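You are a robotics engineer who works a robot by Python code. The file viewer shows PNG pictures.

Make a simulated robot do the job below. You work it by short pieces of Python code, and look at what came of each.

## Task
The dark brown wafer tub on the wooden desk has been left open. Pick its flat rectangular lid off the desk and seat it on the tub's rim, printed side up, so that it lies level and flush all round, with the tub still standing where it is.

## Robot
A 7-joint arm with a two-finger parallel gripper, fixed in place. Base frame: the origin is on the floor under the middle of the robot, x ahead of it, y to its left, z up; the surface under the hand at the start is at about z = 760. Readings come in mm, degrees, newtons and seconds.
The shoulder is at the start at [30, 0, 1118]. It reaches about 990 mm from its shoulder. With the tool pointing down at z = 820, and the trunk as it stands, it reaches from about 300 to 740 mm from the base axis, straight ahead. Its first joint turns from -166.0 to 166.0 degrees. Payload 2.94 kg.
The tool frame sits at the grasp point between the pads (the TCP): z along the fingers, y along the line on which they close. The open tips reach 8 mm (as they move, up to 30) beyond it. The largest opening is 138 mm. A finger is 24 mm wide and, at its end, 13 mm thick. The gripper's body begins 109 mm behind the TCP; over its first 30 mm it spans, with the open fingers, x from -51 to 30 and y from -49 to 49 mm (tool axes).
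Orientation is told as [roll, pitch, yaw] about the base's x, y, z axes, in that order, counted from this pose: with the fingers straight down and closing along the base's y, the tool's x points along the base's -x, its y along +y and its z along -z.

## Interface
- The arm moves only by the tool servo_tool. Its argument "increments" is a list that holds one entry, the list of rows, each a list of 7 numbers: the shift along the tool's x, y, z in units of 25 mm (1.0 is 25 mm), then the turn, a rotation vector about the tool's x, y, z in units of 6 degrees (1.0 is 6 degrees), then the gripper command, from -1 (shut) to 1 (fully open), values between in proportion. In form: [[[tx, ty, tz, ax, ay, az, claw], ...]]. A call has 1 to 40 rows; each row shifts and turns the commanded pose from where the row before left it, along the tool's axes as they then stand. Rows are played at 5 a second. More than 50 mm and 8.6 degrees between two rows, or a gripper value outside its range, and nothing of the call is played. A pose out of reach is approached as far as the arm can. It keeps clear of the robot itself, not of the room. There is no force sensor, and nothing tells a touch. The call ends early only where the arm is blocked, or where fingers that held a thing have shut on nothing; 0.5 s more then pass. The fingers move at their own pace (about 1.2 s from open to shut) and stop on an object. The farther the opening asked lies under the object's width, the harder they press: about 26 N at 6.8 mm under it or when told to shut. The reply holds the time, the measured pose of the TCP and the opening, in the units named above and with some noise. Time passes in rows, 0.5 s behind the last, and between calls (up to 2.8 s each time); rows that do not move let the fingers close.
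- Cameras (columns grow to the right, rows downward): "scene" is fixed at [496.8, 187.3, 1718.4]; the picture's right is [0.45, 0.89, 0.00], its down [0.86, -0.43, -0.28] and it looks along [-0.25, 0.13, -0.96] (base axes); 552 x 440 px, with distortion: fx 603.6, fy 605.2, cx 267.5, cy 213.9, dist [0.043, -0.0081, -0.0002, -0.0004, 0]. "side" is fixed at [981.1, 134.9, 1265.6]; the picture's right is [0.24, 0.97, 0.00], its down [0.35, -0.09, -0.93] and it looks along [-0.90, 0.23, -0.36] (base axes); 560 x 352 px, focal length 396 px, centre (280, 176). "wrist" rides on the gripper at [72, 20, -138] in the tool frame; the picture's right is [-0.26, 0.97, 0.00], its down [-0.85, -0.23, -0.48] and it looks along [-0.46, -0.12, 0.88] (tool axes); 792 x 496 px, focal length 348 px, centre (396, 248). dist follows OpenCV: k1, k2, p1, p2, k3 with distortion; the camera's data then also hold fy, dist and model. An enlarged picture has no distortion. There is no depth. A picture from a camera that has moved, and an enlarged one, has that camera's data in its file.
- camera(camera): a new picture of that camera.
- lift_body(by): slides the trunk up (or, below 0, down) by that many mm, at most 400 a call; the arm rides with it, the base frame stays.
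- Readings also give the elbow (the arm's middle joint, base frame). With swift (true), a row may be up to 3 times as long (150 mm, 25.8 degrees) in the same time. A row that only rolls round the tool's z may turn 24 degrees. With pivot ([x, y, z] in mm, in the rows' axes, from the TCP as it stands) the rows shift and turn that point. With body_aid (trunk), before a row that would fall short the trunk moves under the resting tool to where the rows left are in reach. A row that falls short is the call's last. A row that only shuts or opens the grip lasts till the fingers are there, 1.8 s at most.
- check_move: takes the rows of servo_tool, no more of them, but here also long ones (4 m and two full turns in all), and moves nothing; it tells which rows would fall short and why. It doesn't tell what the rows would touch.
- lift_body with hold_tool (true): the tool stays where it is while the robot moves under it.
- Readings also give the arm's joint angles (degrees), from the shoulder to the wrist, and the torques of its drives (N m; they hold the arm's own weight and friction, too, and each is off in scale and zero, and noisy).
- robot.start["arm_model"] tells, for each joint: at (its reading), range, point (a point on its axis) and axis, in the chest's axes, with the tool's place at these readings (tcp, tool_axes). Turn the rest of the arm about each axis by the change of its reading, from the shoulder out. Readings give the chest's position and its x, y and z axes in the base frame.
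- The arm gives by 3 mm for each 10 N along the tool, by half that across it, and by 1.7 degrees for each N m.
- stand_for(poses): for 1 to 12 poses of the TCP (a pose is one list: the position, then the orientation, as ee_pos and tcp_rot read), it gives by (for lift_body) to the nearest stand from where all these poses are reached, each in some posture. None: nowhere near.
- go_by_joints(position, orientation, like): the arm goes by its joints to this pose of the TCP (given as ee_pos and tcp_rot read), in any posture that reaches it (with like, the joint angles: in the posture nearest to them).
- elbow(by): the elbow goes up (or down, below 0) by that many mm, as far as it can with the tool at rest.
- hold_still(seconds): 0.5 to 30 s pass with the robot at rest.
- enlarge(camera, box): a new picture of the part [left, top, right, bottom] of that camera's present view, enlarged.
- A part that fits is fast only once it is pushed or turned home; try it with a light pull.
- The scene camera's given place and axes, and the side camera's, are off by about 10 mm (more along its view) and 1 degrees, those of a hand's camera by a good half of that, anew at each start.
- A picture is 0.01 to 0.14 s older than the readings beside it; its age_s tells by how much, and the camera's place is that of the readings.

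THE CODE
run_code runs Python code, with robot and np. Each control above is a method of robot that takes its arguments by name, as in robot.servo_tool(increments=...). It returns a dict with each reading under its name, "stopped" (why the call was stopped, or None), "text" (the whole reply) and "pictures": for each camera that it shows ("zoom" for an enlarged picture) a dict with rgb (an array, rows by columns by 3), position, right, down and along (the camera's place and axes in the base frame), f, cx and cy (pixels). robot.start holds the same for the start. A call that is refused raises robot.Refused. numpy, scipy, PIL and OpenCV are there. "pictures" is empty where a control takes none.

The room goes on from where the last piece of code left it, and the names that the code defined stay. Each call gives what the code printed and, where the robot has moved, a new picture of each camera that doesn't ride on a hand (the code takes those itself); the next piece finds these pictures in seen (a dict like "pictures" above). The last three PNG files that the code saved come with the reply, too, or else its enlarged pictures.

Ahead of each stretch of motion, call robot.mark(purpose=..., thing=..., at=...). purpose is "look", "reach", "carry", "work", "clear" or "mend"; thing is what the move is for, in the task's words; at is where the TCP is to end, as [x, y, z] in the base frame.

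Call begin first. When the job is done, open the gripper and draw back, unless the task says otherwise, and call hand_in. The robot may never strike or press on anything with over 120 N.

Request:
begin()

```text
The code runs in /workdir/runs/start0.
clock: 0.0
ee_pos: [275.0, 409.0, 1171.6]
tcp_rot: [0.0, 0.0, 0.0]
gripper_width: 137.9
joint angles: [-38.7, 16.1, 26.0, 83.1, -7.0, 82.3, 64.7]
joint torques: [0.58, -14.18, -0.86, -7.3, 0.25, 0.1, 0.14]
elbow: [122.1, 91.0, 1459.3]
trunk travel left (down, up): [-339.0, 115.0]
chest position: [-0.4, 1.2, 1118.4]
chest axes: [[1.0, 0.0004, 0.0], [-0.0004, 1.0, 0.0], [0.0, 0.0, 1.0]]
at 0 s; pictures: scene, side
```

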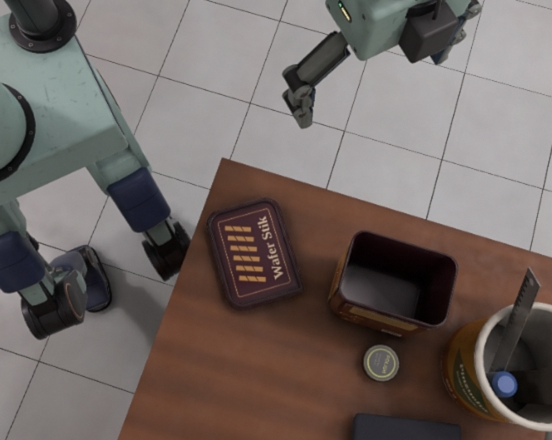

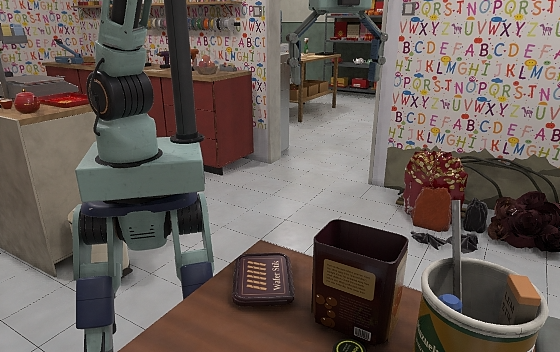

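```python
import pprint
from PIL import Image
print({k:v for k,v in robot.start.items() if k not in('pictures',)})
for k,p in robot.start['pictures'].items(): print(k,{a:b for a,b in p.items() if a!='rgb'})
z1=robot.enlarge(camera='scene',box=[190,185,320,320])['pictures']['zoom']
z2=robot.enlarge(camera='scene',box=[315,215,475,350])['pictures']['zoom']
w0=robot.camera(camera='wrist')['pictures']['wrist']
for n,p in(('z1',z1),('z2',z2),('w0',w0)):
    print(n,p['rgb'].shape,{a:b for a,b in p.items() if a!='rgb'})
    Image.fromarray(p['rgb']).save(n+'.png')
```

```text
{'stopped': None, 'text': 'clock: 0.0\nee_pos: [275.0, 409.0, 1171.6]\ntcp_rot: [0.0, 0.0, 0.0]\ngripper_width: 137.9\njoint angles: [-38.7, 16.1, 26.0, 83.1, -7.0, 82.3, 64.7]\njoint torques: [0.58, -14.18, -0.86, -7.3, 0.25, 0.1, 0.14]\nelbow: [122.1, 91.0, 1459.3]\ntrunk travel left (down, up): [-339.0, 115.0]\nchest position: [-0.4, 1.2, 1118.4]\nchest axes: [[1.0, 0.0004, 0.0], [-0.0004, 1.0, 0.0], [0.0, 0.0, 1.0]]', 'clock': 0.0, 'ee_pos': [275.0, 409.0, 1171.6], 'tcp_rot': [0.0, 0.0, 0.0], 'gripper_width': 137.9, 'joint angles': [-38.7, 16.1, 26.0, 83.1, -7.0, 82.3, 64.7], 'joint torques': [0.58, -14.18, -0.86, -7.3, 0.25, 0.1, 0.14], 'elbow': [122.1, 91.0, 1459.3], 'trunk travel left (down, up)': [-339.0, 115.0], 'chest position': [-0.4, 1.2, 1118.4], 'chest axes': [[1.0, 0.0004, 0.0], [-0.0004, 1.0, 0.0], [0.0, 0.0, 1.0]], 'arm_model': {'at': [-38.68, 16.11, 25.97, 83.15, -7.03, 82.34, 64.72], 'range': [[-164.0, 164.0], [-84.0, 118.0], [-147.0, 147.0], [2.0, 147.0], [-164.0, 164.0], [-115.0, 115.0], [-172.0, 172.0]], 'point': [[30.0, 0.0, -140.0], [30.0, 0.0, 0.0], [53.4, 18.7, 103.8], [121.7, 92.6, 337.3], [174.8, 195.3, 356.1], [275.6, 408.5, 324.4], [275.6, 408.5, 254.4]], 'axis': [[0.0, 0.0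, -1.0], [-0.625, 0.7806, 0.0], [0.2166, 0.1735, 0.9607], [-0.8903, 0.4388, 0.1215], [0.4235, 0.8961, -0.133], [-0.9041, 0.4273, 0.0002], [-0.0001, 0.0003, -1.0]], 'slides': [False, False, False, False, False, False, False], 'tcp': [275.6, 408.6, 52.4], 'tool_axes': [[-1.0, 0.0002, 0.0001], [0.0002, 1.0, 0.0003], [-0.0001, 0.0003, -1.0]]}}
scene {'position': array([ 496.8,  187.3, 1718.4]), 'right': array([0.4481, 0.894 , 0.    ]), 'down': array([ 0.8581, -0.4301, -0.2804]), 'along': array([-0.2506,  0.1256, -0.9599]), 'f': 603.6, 'cx': 267.5, 'cy': 213.9, 'fy': 605.2, 'dist': array([ 0.043 , -0.0081, -0.0002, -0.0004,  0.    ]), 'model': 'radial', 'age_s': 0.081}
wrist {'position': array([ 202.8,  427.5, 1309.3]), 'right': array([ 0.2629,  0.9648, -0.001 ]), 'down': array([ 0.8491, -0.2308,  0.475 ]), 'along': array([ 0.4581, -0.1258, -0.88  ]), 'f': 348.3, 'cx': 396.0, 'cy': 248.0, 'age_s': 0.02}
side {'position': array([ 981.1,  134.9, 1265.6]), 'right': array([0.2436, 0.9699, 0.    ]), 'down': array([ 0.3497, -0.0878, -0.9327]), 'along': array([-0.9046,  0.2272, -0.3606]), 'f': 396.4, 'cx': 280.0, 'cy': 176.0, 'age_s': 0.079}
z1 (443, 552, 3) {'position': array([ 496.8,  187.3, 1718.4]), 'right': array([0.4481, 0.894 , 0.    ]), 'down': array([ 0.8581, -0.4301, -0.2804]), 'along': array([-0.2506,  0.1256, -0.9599]), 'f': 1987.2, 'cx': 316.9, 'cy': 94.7, 'age_s': 0.081}
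z2 (443, 552, 3) {'position': array([ 496.8,  187.3, 1718.4]), 'right': array([0.4481, 0.894 , 0.    ]), 'down': array([ 0.8581, -0.4301, -0.2804]), 'along': array([-0.2506,  0.1256, -0.9599]), 'f': 1989.7, 'cx': -142.7, 'cy': -3.6, 'age_s': 0.081}
w0 (496, 792, 3) {'position': array([ 202.8,  427.5, 1309.3]), 'right': array([ 0.2629,  0.9648, -0.001 ]), 'down': array([ 0.8491, -0.2308,  0.475 ]), 'along': array([ 0.4581, -0.1258, -0.88  ]), 'f': 348.3, 'cx': 396.0, 'cy': 248.0, 'age_s': 0.02}
at 0 s; pictures: z1.png, z2.png, w0.png
```

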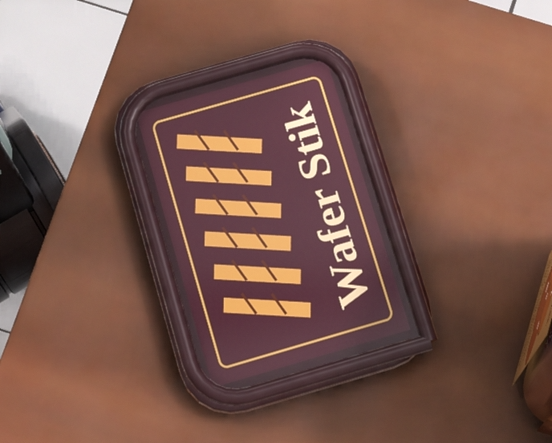

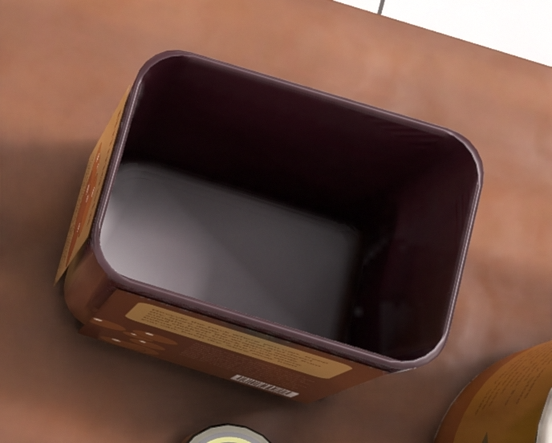

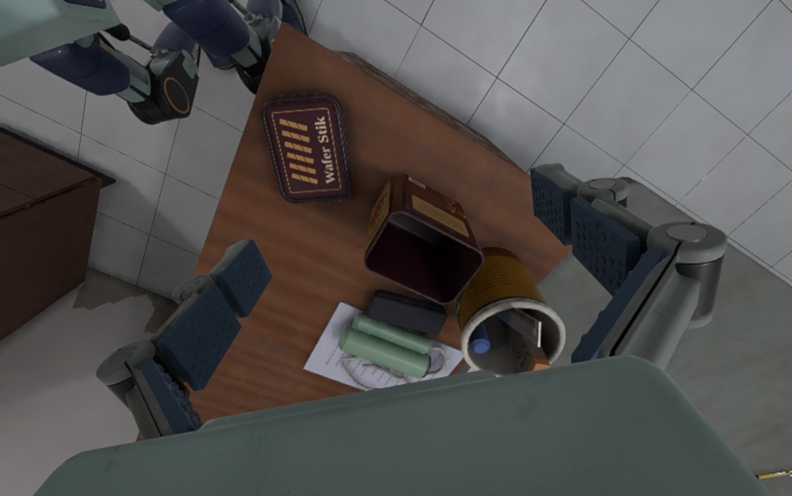

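```python
s1=robot.enlarge(camera='side',box=[220,240,310,315])['pictures']['zoom']
s2=robot.enlarge(camera='side',box=[295,210,425,350])['pictures']['zoom']
s3=robot.enlarge(camera='side',box=[305,210,420,280])['pictures']['zoom']
for n,p in(('s1',s1),('s2',s2),('s3',s3)):
    print(n,p['rgb'].shape,{a:b for a,b in p.items() if a!='rgb'})
    Image.fromarray(p['rgb']).resize((1120,int(p['rgb'].shape[0]*1120/p['rgb'].shape[1])),Image.LANCZOS).save(n+'.png')
```

```text
s1 (352, 560, 3) {'position': array([ 981.1,  134.9, 1265.6]), 'right': array([0.2436, 0.9699, 0.    ]), 'down': array([ 0.3497, -0.0878, -0.9327]), 'along': array([-0.9046,  0.2272, -0.3606]), 'f': 1860.5, 'cx': 350.4, 'cy': -300.4, 'age_s': 0.079}
s2 (352, 560, 3) {'position': array([ 981.1,  134.9, 1265.6]), 'right': array([0.2436, 0.9699, 0.    ]), 'down': array([ 0.3497, -0.0878, -0.9327]), 'along': array([-0.9046,  0.2272, -0.3606]), 'f': 996.7, 'cx': 78.9, 'cy': -85.5, 'age_s': 0.079}
s3 (352, 560, 3) {'position': array([ 981.1,  134.9, 1265.6]), 'right': array([0.2436, 0.9699, 0.    ]), 'down': array([ 0.3497, -0.0878, -0.9327]), 'along': array([-0.9046,  0.2272, -0.3606]), 'f': 1930.4, 'cx': -121.7, 'cy': -160.0, 'age_s': 0.079}
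at 0 s; pictures: s1.png, s2.png, s3.png
```

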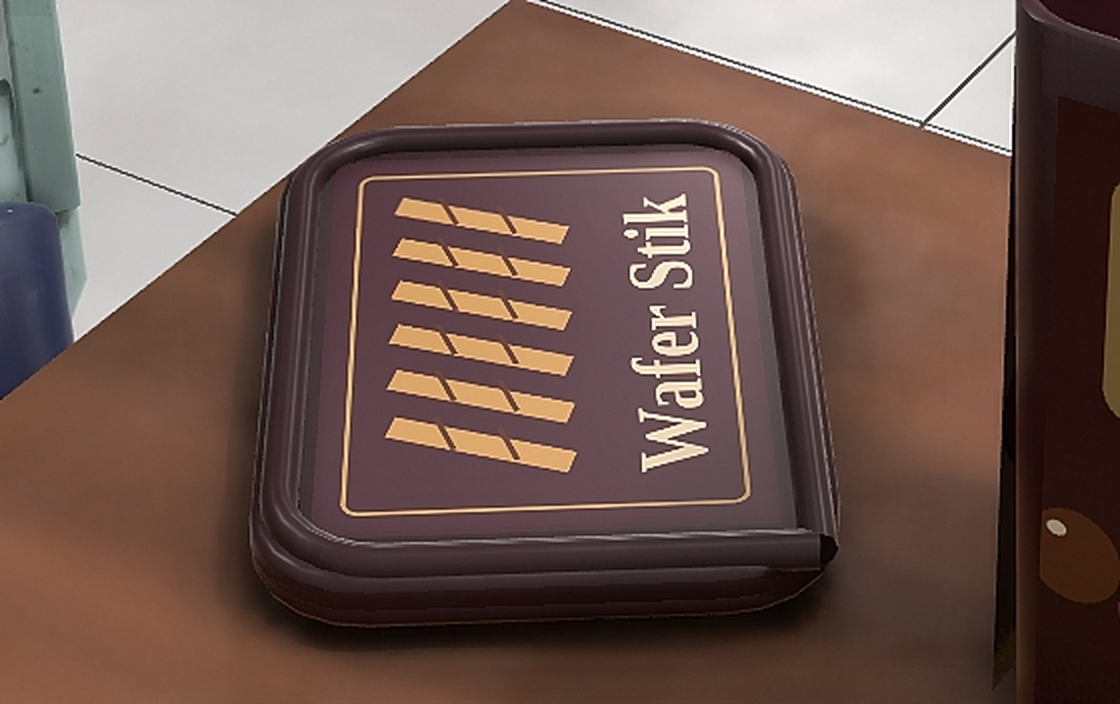

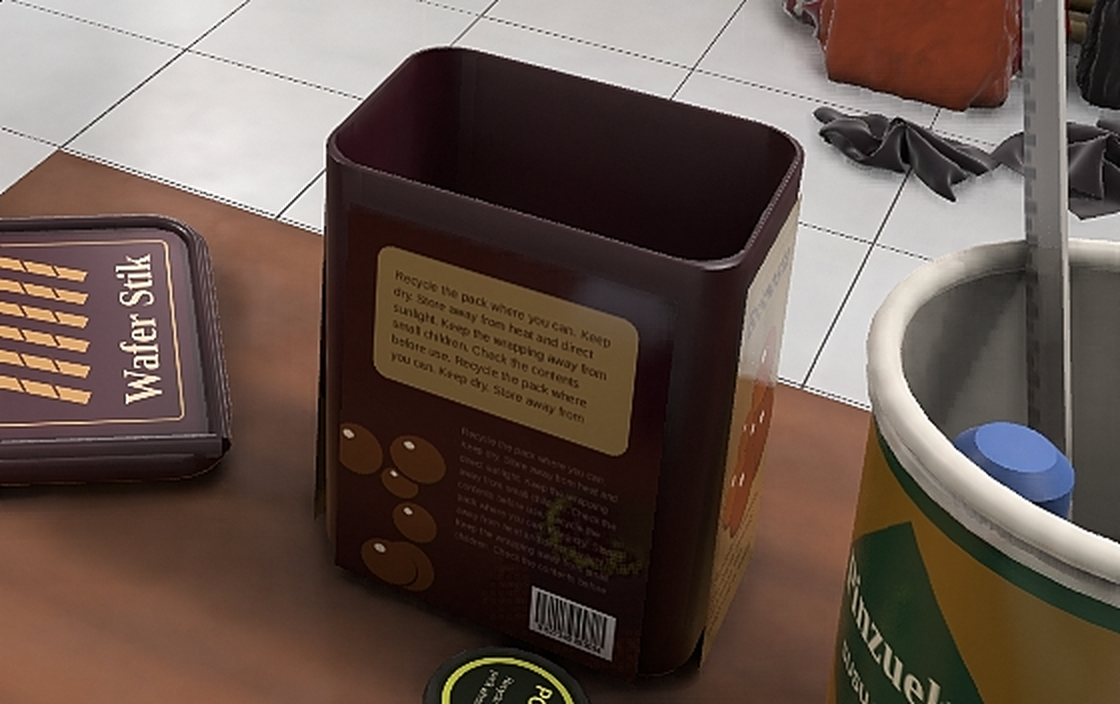

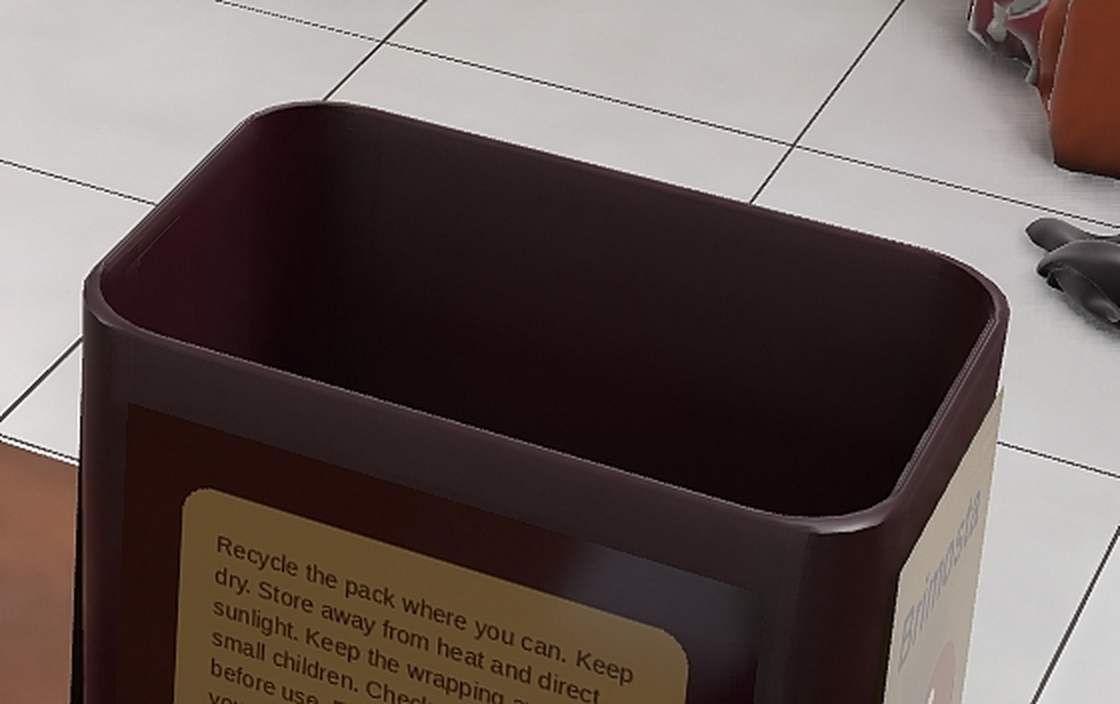

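```python
wa=robot.enlarge(camera='wrist',box=[240,80,380,215])['pictures']['zoom']
wb=robot.enlarge(camera='wrist',box=[350,165,500,315])['pictures']['zoom']
for n,p in(('wa',wa),('wb',wb)):
    print(n,p['rgb'].shape,{a:b for a,b in p.items() if a!='rgb'})
    im=(255*(p['rgb']/255.)**0.6).astype(np.uint8)
    Image.fromarray(im).save(n+'.png')
```

```text
wa (496, 792, 3) {'position': array([ 202.8,  427.5, 1309.3]), 'right': array([ 0.2629,  0.9648, -0.001 ]), 'down': array([ 0.8491, -0.2308,  0.475 ]), 'along': array([ 0.4581, -0.1258, -0.88  ]), 'f': 1279.7, 'cx': 712.0, 'cy': 617.2, 'age_s': 0.02}
wb (496, 792, 3) {'position': array([ 202.8,  427.5, 1309.3]), 'right': array([ 0.2629,  0.9648, -0.001 ]), 'down': array([ 0.8491, -0.2308,  0.475 ]), 'along': array([ 0.4581, -0.1258, -0.88  ]), 'f': 1151.8, 'cx': 300.1, 'cy': 274.5, 'age_s': 0.02}
at 0 s; pictures: wa.png, wb.png
```

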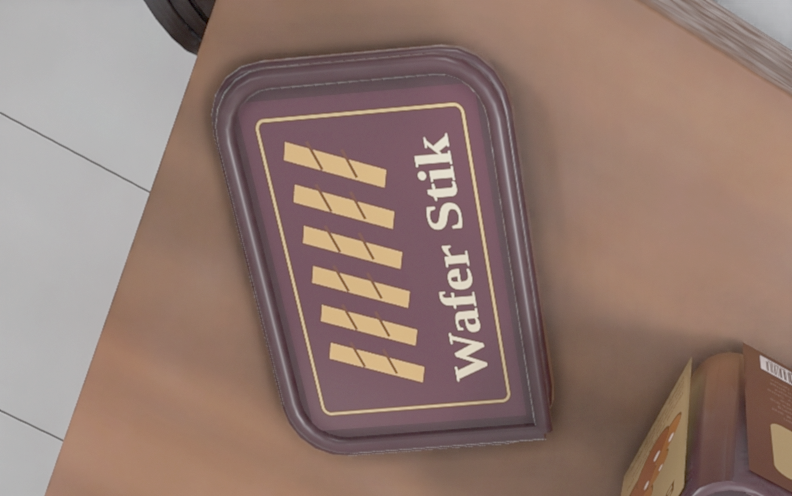

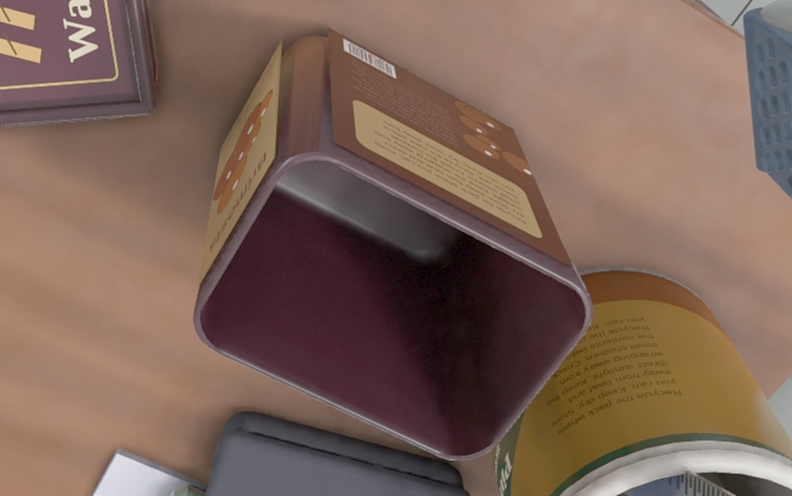

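```python
import cv2
from scipy.spatial.transform import Rotation as Rot
from scipy.optimize import least_squares
np.set_printoptions(precision=2,suppress=True,linewidth=150)
def Rc(p): 
    R=np.array([p['right'],p['down'],p['along']]).T
    u,s,vt=np.linalg.svd(R); return u@vt
def ray(p,uv):
    d=Rc(p)@np.array([(uv[0]-p['cx'])/p['f'],(uv[1]-p['cy'])/p.get('fy',p['f']),1]); return np.array(p['position']),d/np.linalg.norm(d)
def proj(p,X):
    q=(np.atleast_2d(X)-p['position'])@Rc(p)
    return np.c_[p['f']*q[:,0]/q[:,2]+p['cx'],p.get('fy',p['f'])*q[:,1]/q[:,2]+p['cy']]
def onz(p,uv,z):
    o,d=ray(p,uv); return o+d*(z-o[2])/d[2]
def tri(obs):
    A=np.zeros((3,3));b=np.zeros(3)
    for p,uv in obs:
        o,d=ray(p,uv);M=np.eye(3)-np.outer(d,d);A+=M;b+=M@o
    X=np.linalg.solve(A,b)
    return X,[np.linalg.norm(np.cross(X-ray(p,uv)[0],ray(p,uv)[1])).round(1) for p,uv in obs]
A=[(177.5,134),(176.5,148.5),(263,139),(262,153),(224,297.5),(223,312),(311,303),(310,317.5)]
B=np.array([(404,197),(394,215),(570,225),(563,244),(394,417),(385,438),(578,450),(570,473)])/2
C=[(286,142),(284,161),(386.5,169),(386,188),(331,343),(329,359),(424.5,367),(423,382)]
for a,b,c in zip(A,B,C): print(tri([(z1,a),(s1,b),(wa,c)]), tri([(z1,a),(wa,c)])[0],tri([(s1,b),(wa,c)])[0])
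def ortho(p,z,x0,x1,y0,y1,s=3):
    xs=np.arange(x0,x1,1/s);ys=np.arange(y0,y1,1/s)
    Y,X=np.meshgrid(ys,xs)
    uv=proj(p,np.c_[X.ravel(),Y.ravel(),np.full(X.size,z)]).astype(np.float32)
    return cv2.remap(p['rgb'],uv[:,0].reshape(X.shape),uv[:,1].reshape(X.shape),cv2.INTER_CUBIC)
# tub rim
rimS=[(125,110),(98,225),(150,297),(350,353),(452,310),(478,200),(420,123),(220,60)]
for z in (880,900,920):
    print(z,[onz(z2,q,z)[:2] for q in rimS])
```

```text
(array([233.92, 244.85, 771.78]), [np.float64(5.0), np.float64(5.4), np.float64(3.2)]) [232.54 240.5  759.95] [231.94 247.31 772.7 ]
(array([240.38, 241.2 , 771.61]), [np.float64(5.0), np.float64(5.5), np.float64(3.3)]) [239.13 236.78 760.24] [238.41 243.65 772.52]
(array([254.64, 280.48, 771.67]), [np.float64(4.6), np.float64(5.3), np.float64(4.2)]) [253.59 276.82 760.75] [252.25 282.39 772.33]
(array([261.15, 277.23, 771.3 ]), [np.float64(4.5), np.float64(5.5), np.float64(3.9)]) [260.19 273.47 760.77] [259.04 279.3  772.04]
(array([315.72, 229.03, 770.02]), [np.float64(5.6), np.float64(5.0), np.float64(4.4)]) [315.94 224.51 756.57] [312.32 231.2  770.59]
(array([322.01, 225.62, 769.9 ]), [np.float64(5.5), np.float64(5.3), np.float64(4.4)]) [322.28 220.94 757.04] [318.72 227.84 770.48]
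(array([336.69, 264.79, 770.15]), [np.float64(5.5), np.float64(5.2), np.float64(5.2)]) [337.2  260.82 756.84] [333.03 266.66 770.59]
(array([342.87, 261.47, 769.45]), [np.float64(5.5), np.float64(5.4), np.float64(5.1)]) [343.45 257.36 756.35] [339.33 263.45 769.92]
880 [array([375.36, 377.46]), array([414.12, 343.09]), array([450.73, 348.04]), array([508.51, 411.32]), array([512.28, 458.7 ]), array([477.25, 493.03]), array([437.36, 488.35]), array([374.33, 425.13])]
900 [array([378.25, 372.92]), array([416.09, 339.38]), array([451.82, 344.21]), array([508.24, 405.98]), array([511.91, 452.23]), array([477.72, 485.74]), array([438.78, 481.17]), array([377.25, 419.46])]
920 [array([381.15, 368.39]), array([418.06, 335.66]), array([452.92, 340.37]), array([507.96, 400.63]), array([511.54, 445.75]), array([478.19, 478.45]), array([440.2 , 473.99]), array([380.17, 413.79])]
at 0 s; pictures: none, as the robot has not moved
```

```python
def gam(im,g=0.6): return (255*(im/255.)**g).astype(np.uint8)
def grid(im,x0,y0,s=3,step=20):
    im=im.copy()
    for x in range(int(np.ceil(x0/step)*step),int(x0+im.shape[0]/s),step):
        r=int((x-x0)*s);cv2.line(im,(0,r),(im.shape[1],r),(0,255,0),1);cv2.putText(im,str(x),(0,r-2),0,0.35,(0,0,255),1)
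    for y in range(int(np.ceil(y0/step)*step),int(y0+im.shape[1]/s),step):
        c=int((y-y0)*s);cv2.line(im,(c,0),(c,im.shape[0]),(0,255,0),1);cv2.putText(im,str(y),(c+2,10),0,0.35,(0,0,255),1)
    return im
Image.fromarray(np.hstack([grid(gam(ortho(p,770,190,390,180,350)),190,180) for p in (z1,s1,wa)])).save('o1.png')
Image.fromarray(np.hstack([grid(gam(ortho(p,920,340,550,310,510,2.5)),340,310,2.5) for p in (z2,s3,wb)])).save('o2.png')
```

```text
at 0 s; pictures: o1.png, o2.png
```

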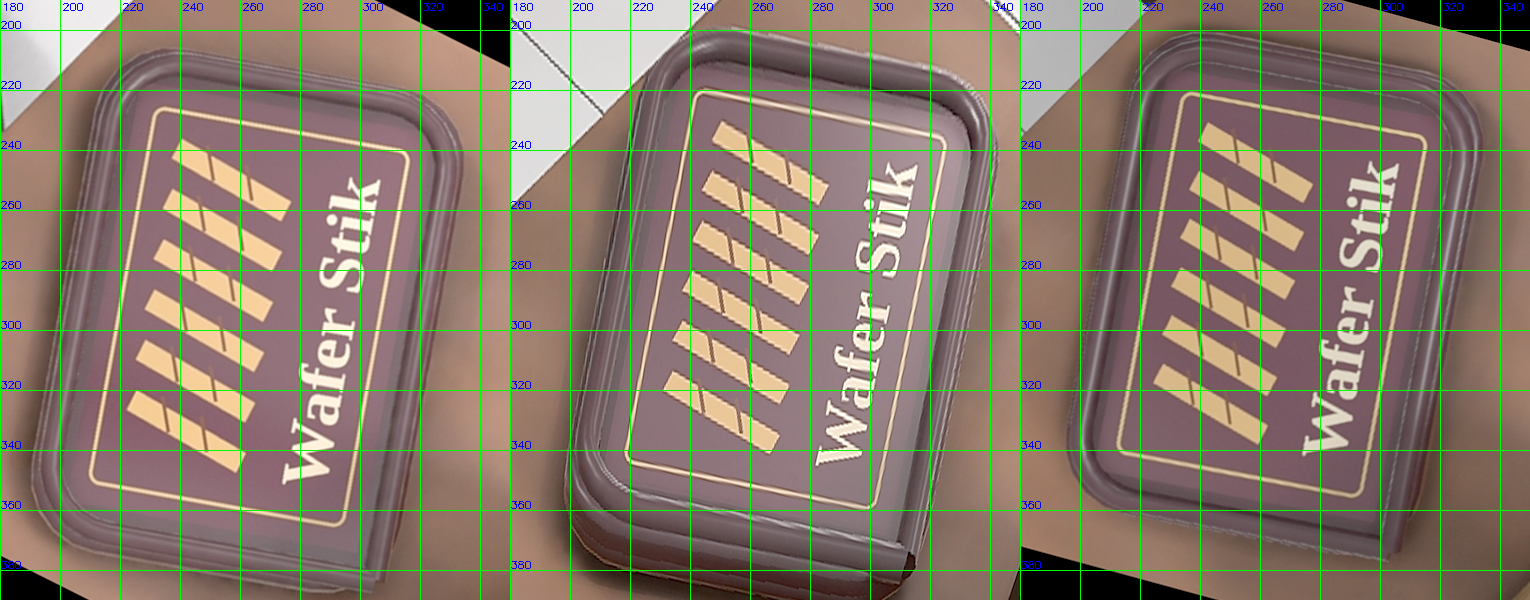

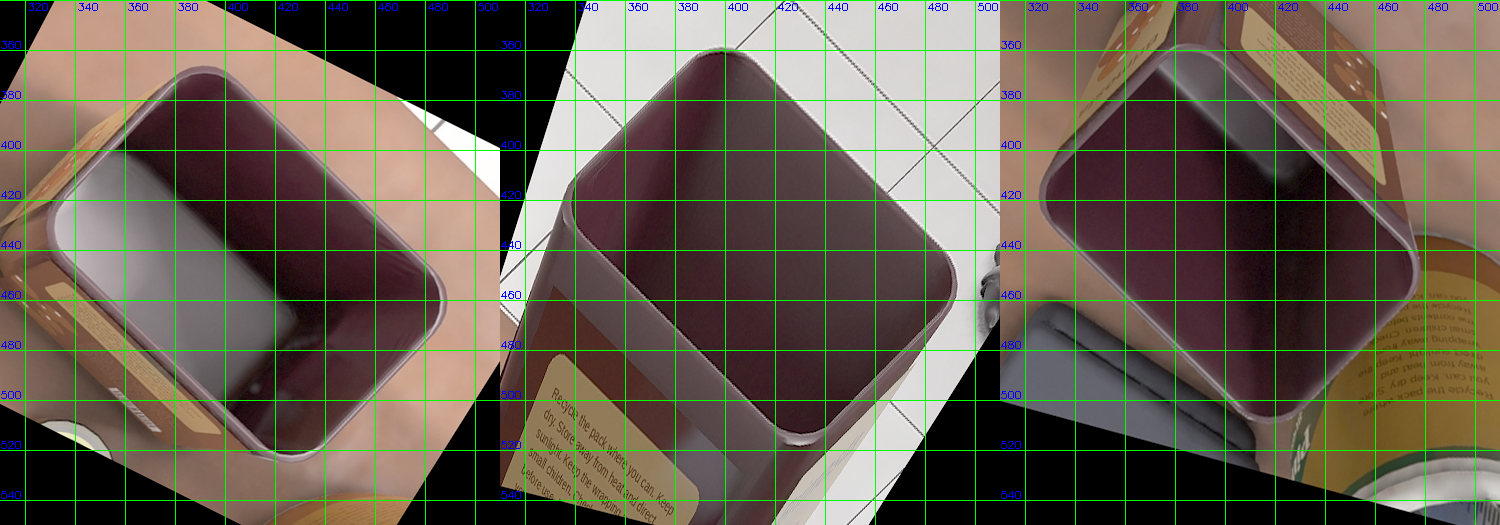

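```python
R0=np.diag([-1.,1,-1])
def Rof(rpy): return Rot.from_euler('xyz',rpy,degrees=True).as_matrix()@R0
def rpyof(R): return Rot.from_matrix(R@R0.T).as_euler('xyz',degrees=True)
cmd={'p':np.array(robot.start['ee_pos']),'R':Rof(robot.start['tcp_rot']),'g':1.0}
def rows_for(poses,start=None):
    p,R=(cmd['p'],cmd['R']) if start is None else start
    rows=[]
    for q,Q,g in poses:
        t=R.T@(np.array(q)-p)/25; a=Rot.from_matrix(R.T@Q).as_rotvec(degrees=True)/6
        rows.append([*map(float,t),*map(float,a),float(g)]); p,R=np.array(q,float),Q
    return rows
def line(q,rpy,n,g=None,smooth=True):
    p,R=cmd['p'],cmd['R'];Q=Rof(rpy);rv=Rot.from_matrix(R.T@Q).as_rotvec();g=cmd['g'] if g is None else g
    out=[]
    for i in range(1,n+1):
        s=i/n; s=s*s*(3-2*s) if smooth else s
        out.append((p+(np.array(q)-p)*s,R@Rot.from_rotvec(rv*s).as_matrix(),g))
    return out
log=[]
def play(poses):
    r=robot.servo_tool(increments=[rows_for(poses)])
    cmd['p'],cmd['R'],cmd['g']=np.array(poses[-1][0],float),poses[-1][1],poses[-1][2]
    log.append(r);print(r['text']);print('stopped',r['stopped'],'cmd',cmd['p'],rpyof(cmd['R']));return r
def zoom(c,box): return robot.enlarge(camera=c,box=[int(b) for b in box])['pictures']['zoom']
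fl0=zoom('wrist',[160,225,320,345]);fr0=zoom('wrist',[500,150,660,270])
wb2=zoom('wrist',[355,200,495,310])
Image.fromarray(gam(fl0['rgb'])).save('fl0.png');Image.fromarray(gam(fr0['rgb'])).save('fr0.png')
Image.fromarray(gam(wb2['rgb'])).save('wb2.png')
P=line([289,265,860],[0,0,-10],12)
print(robot.check_move(increments=[rows_for(P+[([289,265,775],Rof([0,0,-10]),1),([289,265,980],Rof([0,0,-10]),1),([435,402,980],Rof([0,0,45]),1),([435,402,915],Rof([0,0,45]),1)])])['text'])
sc=robot.start['pictures']['scene'];sd=robot.start['pictures']['side']
print('ruler top',tri([(sc,(531,270)),(sd,(456,201))]))
```

```text
every row is in reach
ruler top (array([ 514.36,  528.01, 1012.82]), [np.float64(0.0), np.float64(0.0)])
at 0 s; pictures: scene, side, fl0.png, fr0.png, wb2.png
```

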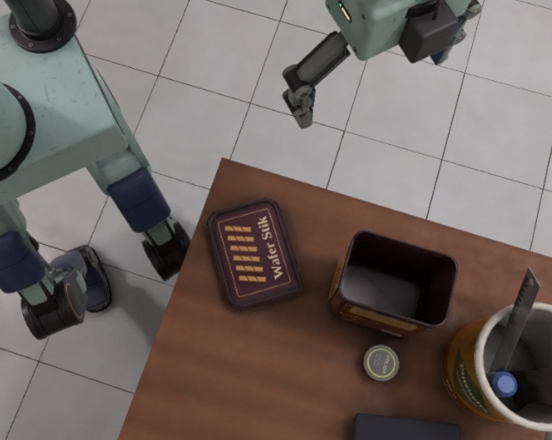

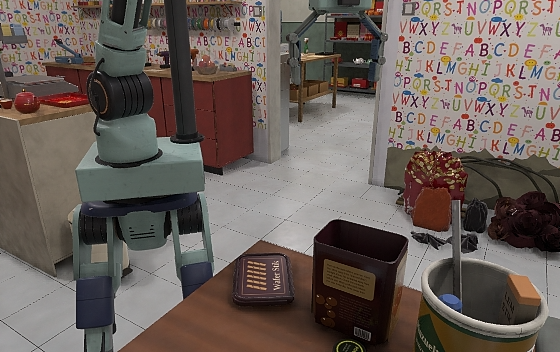

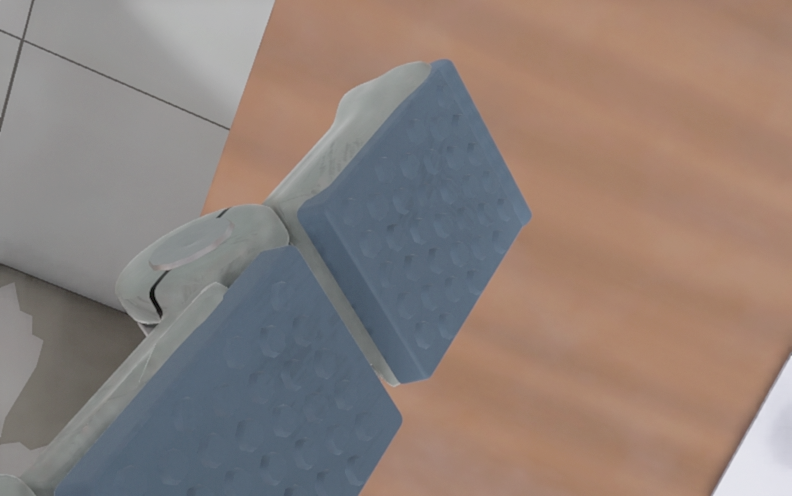

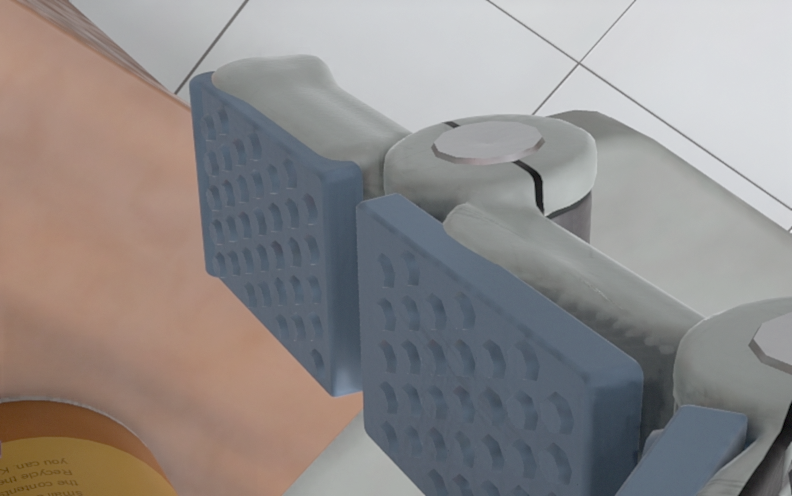

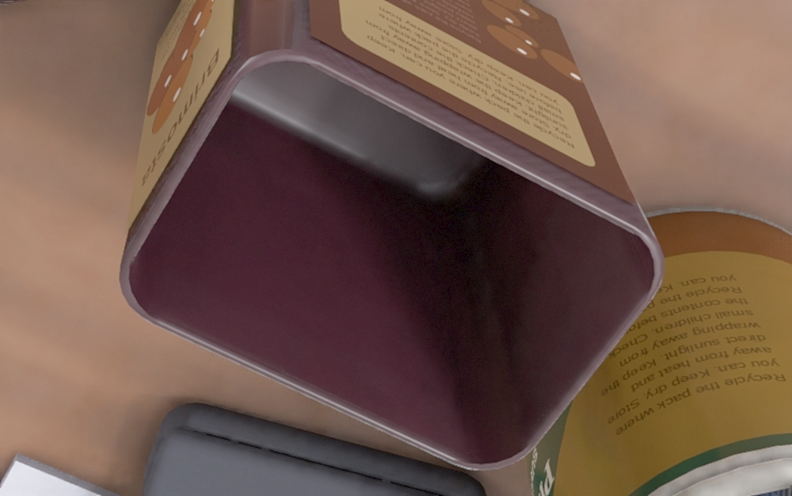

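```python
robot.mark(purpose='reach',thing='lid',at=[289,265,860])
r1=play(line([289,265,860],[0,0,-10],13))
w1=robot.camera(camera='wrist')['pictures']['wrist']
print({a:b for a,b in w1.items() if a!='rgb'})
Image.fromarray(gam(w1['rgb'])).save('w1.png')
```

```text
clock: 3.0
ee_pos: [288.6, 265.5, 859.4]
tcp_rot: [-0.1, 0.0, -9.9]
gripper_width: 137.9
joint angles: [-33.1, 26.0, 14.3, 128.2, -13.9, 27.3, 68.4]
joint torques: [0.59, -14.41, -1.15, -3.63, 0.18, 0.01, 0.1]
elbow: [181.1, 112.3, 1430.8]
joints allow a turn about the tool's z of: [170.0, -290.0]
trunk travel left (down, up): [-339.0, 115.0]
chest position: [-0.3, 1.1, 1118.4]
chest axes: [[1.0, 0.0, -0.0001], [0.0, 1.0, 0.0001], [0.0001, -0.0001, 1.0]]
stopped None cmd [289. 265. 860.] [  0.   0. -10.]
{'position': array([221.5, 296.1, 998. ]), 'right': array([ 0.42,  0.91, -0.  ]), 'down': array([ 0.8 , -0.37,  0.48]), 'along': array([ 0.43, -0.2 , -0.88]), 'f': 348.3, 'cx': 396.0, 'cy': 248.0, 'age_s': 0.017}
at 3 s; pictures: scene, side, w1.png
```

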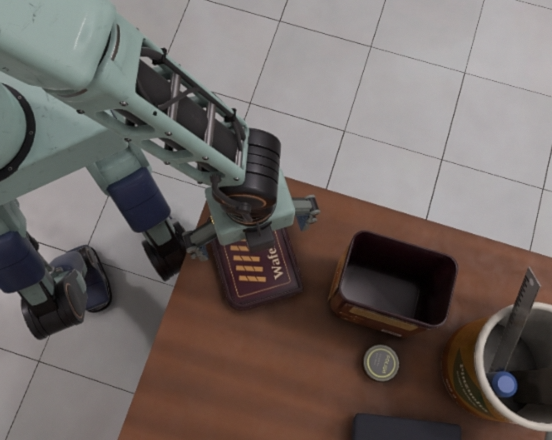

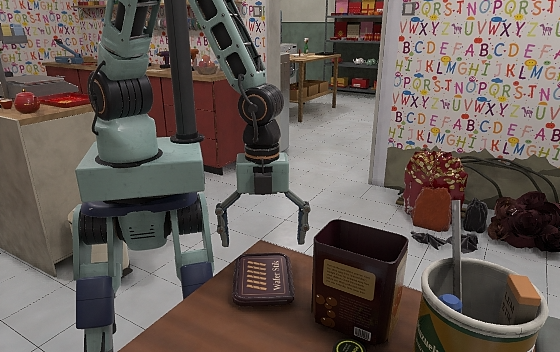

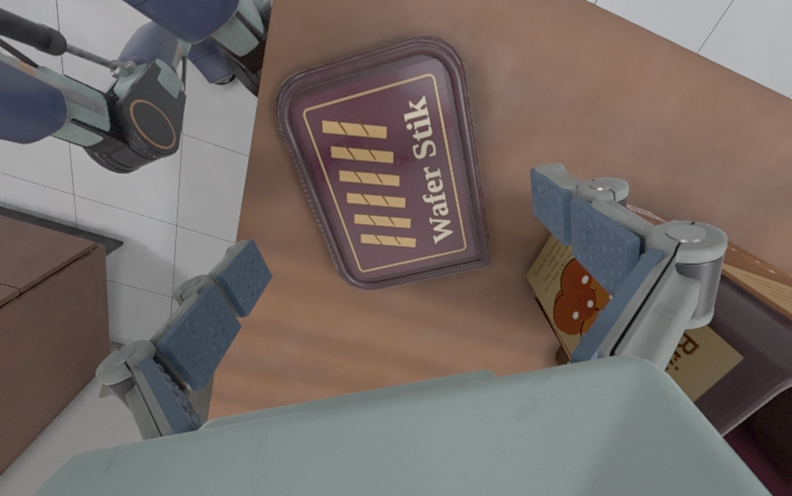

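```python
wa1=zoom('wrist',[260,25,510,300])
sg1=zoom('side',[200,180,330,315])
cg1=zoom('scene',[170,170,330,320])
wt1=zoom('wrist',[510,180,792,496])
Image.fromarray(gam(wa1['rgb'])).resize((1584,992),Image.LANCZOS).save('wa1.png')
Image.fromarray(gam(sg1['rgb'],.8)).resize((1120,704),Image.LANCZOS).save('sg1.png')
Image.fromarray(gam(cg1['rgb'],.8)).resize((1104,886),Image.LANCZOS).save('cg1.png')
```

```text
at 3 s; pictures: wa1.png, sg1.png, cg1.png
```

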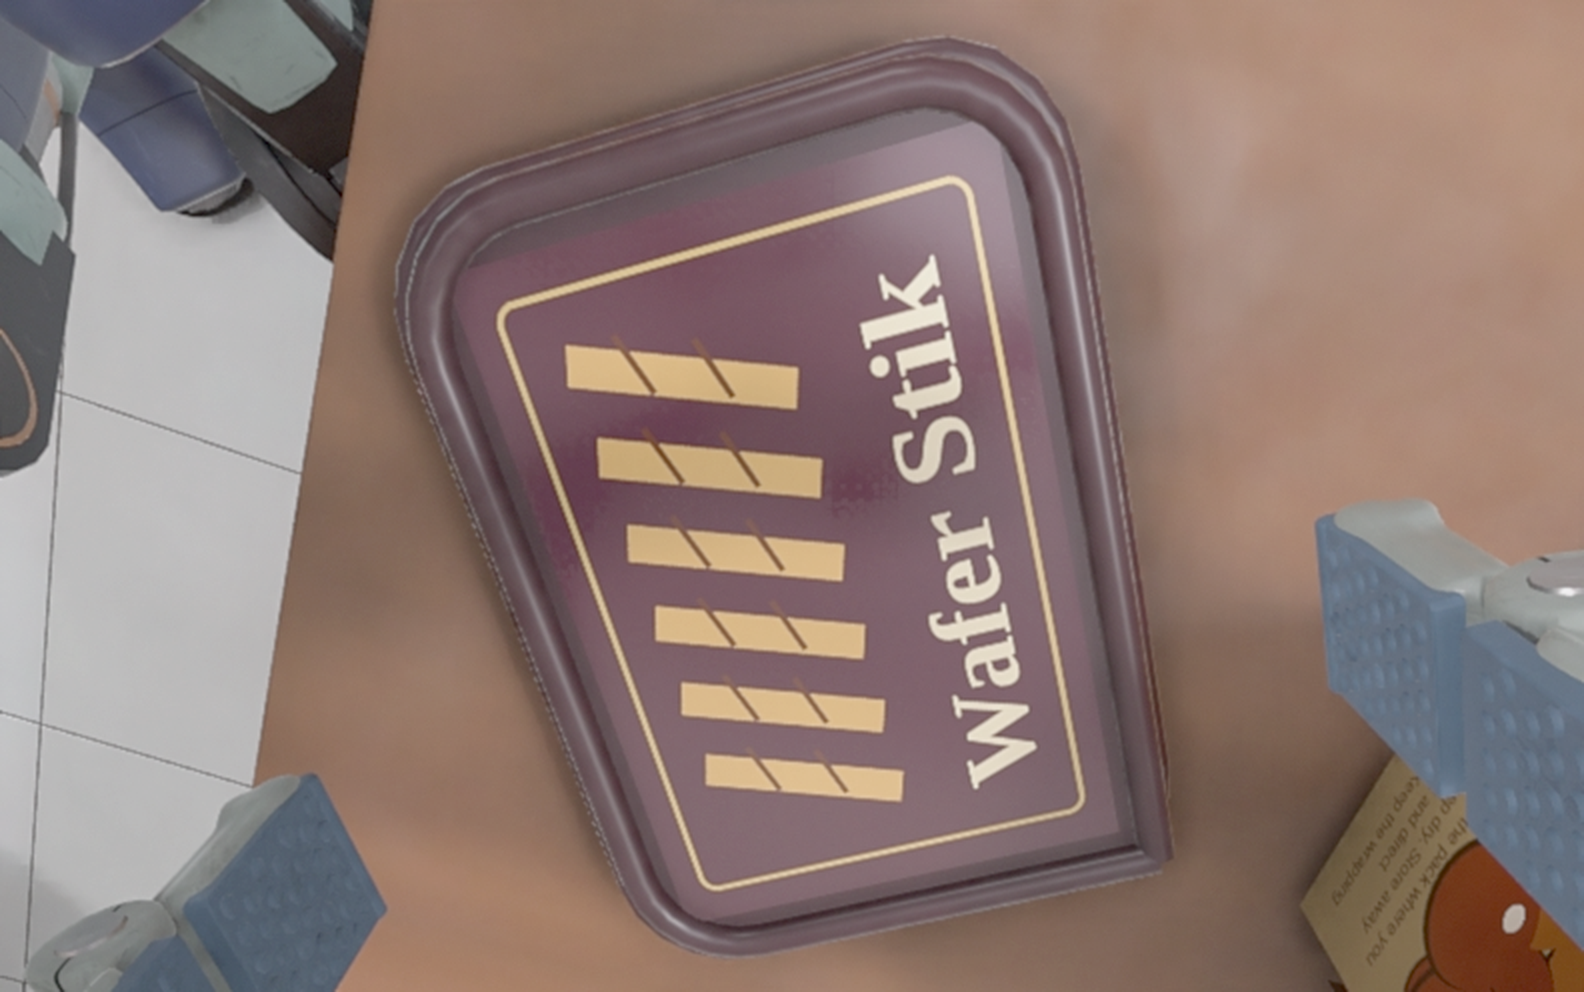

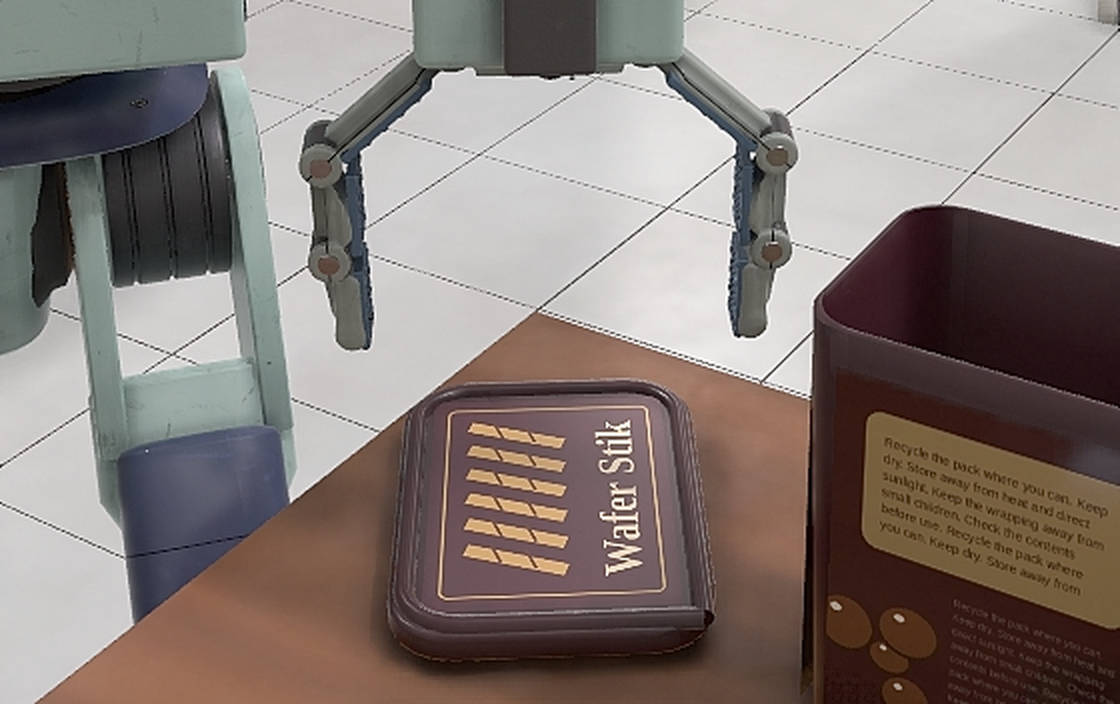

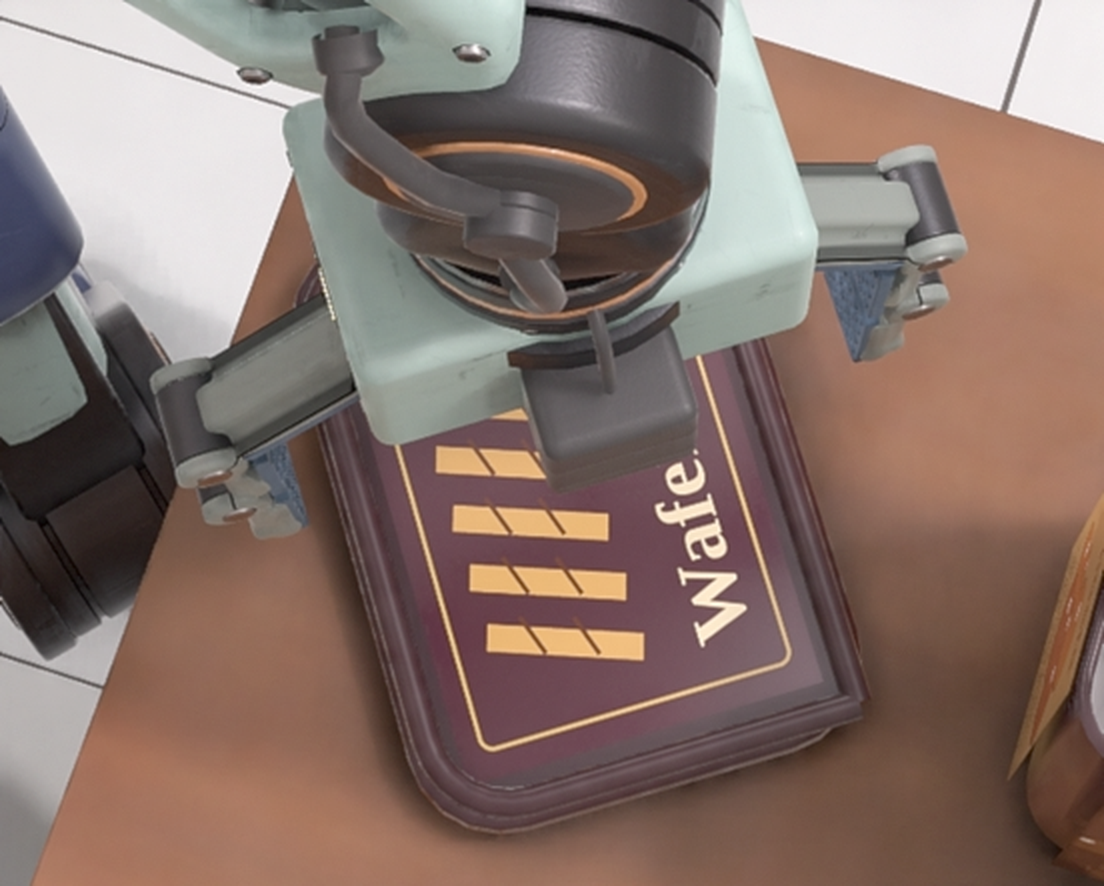

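```python
rr=robot.camera(camera='wrist');print(rr['text'][:200]);print(rr['pictures']['wrist']['position'],wa1['position'])
from scipy.ndimage import map_coordinates,gaussian_filter
# nominal hand-eye
def he(r,p):
    R=Rof(r['tcp_rot']);return R.T@(p['position']-np.array(r['ee_pos'])),R.T@Rc(p)
print(he(robot.start,w0),he(r1,w1))
# lid template in lid frame from wa1
def plane_img(p,O,ex,ey,hx,hy,s=5):
    xs=np.arange(-hx,hx,1/s);ys=np.arange(-hy,hy,1/s);Y,X=np.meshgrid(ys,xs)
    uv=proj(p,O+X.reshape(-1,1)*ex+Y.reshape(-1,1)*ey).astype(np.float32)
    return cv2.remap(p['rgb'],uv[:,0].reshape(X.shape),uv[:,1].reshape(X.shape),cv2.INTER_CUBIC)
def axes(yaw):
    c,s=np.cos(np.radians(yaw)),np.sin(np.radians(yaw));return np.array([c,s,0]),np.array([-s,c,0])
D=np.array([(566,345),(567,387),(799,367),(797,410),(706,753),(706,785),(904,771),(902,802)])/2
for c,d in zip(C,D): print(tri([(wa,c),(wa1,d)]))
```

```text
taken
[221.5 296.1 998. ] [221.5 296.1 998. ]
(array([  72.2,   18.5, -137.7]), array([[-0.26, -0.85, -0.46],
       [ 0.96, -0.23, -0.13],
       [ 0.  , -0.48,  0.88]])) (array([  71.36,   18.37, -138.63]), array([[-0.26, -0.85, -0.46],
       [ 0.96, -0.23, -0.13],
       [-0.  , -0.48,  0.88]]))
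(array([233.73, 231.35, 735.84]), [np.float64(0.9), np.float64(0.9)])
(array([240.33, 228.81, 740.6 ]), [np.float64(1.0), np.float64(1.0)])
(array([253.72, 273.72, 756.73]), [np.float64(1.4), np.float64(1.4)])
(array([260.88, 269.93, 754.64]), [np.float64(1.4), np.float64(1.4)])
(array([312.  , 226.32, 769.96]), [np.float64(1.4), np.float64(1.4)])
(array([317.87, 223.36, 771.57]), [np.float64(1.3), np.float64(1.3)])
(array([333.35, 260.56, 767.86]), [np.float64(1.5), np.float64(1.5)])
(array([339.24, 257.63, 768.93]), [np.float64(1.6), np.float64(1.6)])
at 3 s; pictures: none, as the robot has not moved
```

```python
def gray(im): return im.astype(np.float32)@np.array([.3,.55,.15],np.float32)
def frame_corners(p,init):
    # init: 4 approx corner pixels; returns subpixel corners of the yellow frame
    g=gaussian_filter(gray(p['rgb']),0.7);c=np.array(init,float)
    for it,w in enumerate((6,3.5,3)):
        L=[]
        for i in range(4):
            a,b=c[i],c[(i+1)%4];d=(b-a)/np.linalg.norm(b-a);n=np.array([-d[1],d[0]]);pts=[]
            for s in np.linspace(.1,.9,60):
                q=a+(b-a)*s
                if not(5<q[0]<g.shape[1]-5 and 5<q[1]<g.shape[0]-5): continue
                t=np.arange(-w,w+.01,.1);v=map_coordinates(g,[q[1]+t*n[1],q[0]+t*n[0]],order=1)
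                u=np.clip(v-(v.max()+v.min())/2,0,None);pts.append(q+n*(u@t)/u.sum())
            vx,vy,x0,y0=cv2.fitLine(np.float32(pts),cv2.DIST_HUBER,0,.01,.01).ravel();L.append(np.cross([x0,y0,1],[x0+vx*100,y0+vy*100,1]))
        c=np.array([np.cross(L[i-1],L[i]) for i in range(4)]);c=c[:,:2]/c[:,2:]
    return c
# order: (-a,-b),(-a,+b),(+a,+b),(+a,-b)
FC={'z1':frame_corners(z1,[(152,123),(320,75),(394,320),(222,369)]),
's1':frame_corners(s1,np.array([(361,177),(717,167),(750,500),(341,516)])/2),
'wa':frame_corners(wa,[(256,121),(461,103),(510,400),(324,415)]),
'wa1':frame_corners(wa1,np.array([(497,310),(965,175),(1083,808),(705,891)])/2)}
print(FC)
for n,c in(('z1','scene'),('z2','scene'),('cg1','scene'),('sc','scene'),('sd','side'),('s1','side'),('s2','side'),('s3','side'),('sg1','side')): globals()[n]['cam']=c
for n,k in(('w0',0),('wa',0),('wb',0),('wb2',0),('fl0',0),('fr0',0),('w1',1),('wa1',1),('wt1',1)): globals()[n].update(cam='wrist',k=k)
z3=zoom('scene',[335,225,465,335]);z3['cam']='scene'
Image.fromarray(gam(z3['rgb'],.7)).resize((1656,1329),Image.LANCZOS).save('z3.png')
Image.fromarray(gam(wt1['rgb'],.6)).resize((1584,992),Image.LANCZOS).save('wt1.png')
Image.fromarray(gam(wb['rgb'],.6)).resize((1584,992),Image.LANCZOS).save('wb.png')
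```

```text
{'z1': array([[151.91, 122.95],
       [318.07,  75.85],
       [392.7 , 317.59],
       [221.12, 368.07]]), 's1': array([[180.37,  88.76],
       [357.22,  83.49],
       [374.07, 249.93],
       [170.69, 256.91]]), 'wa': array([[254.85, 121.07],
       [461.  , 103.15],
       [509.4 , 399.77],
       [324.2 , 413.92]]), 'wa1': array([[246.65, 154.6 ],
       [482.59,  86.95],
       [541.83, 403.65],
       [352.48, 445.01]])}
at 3 s; pictures: z3.png, wt1.png, wb.png
```

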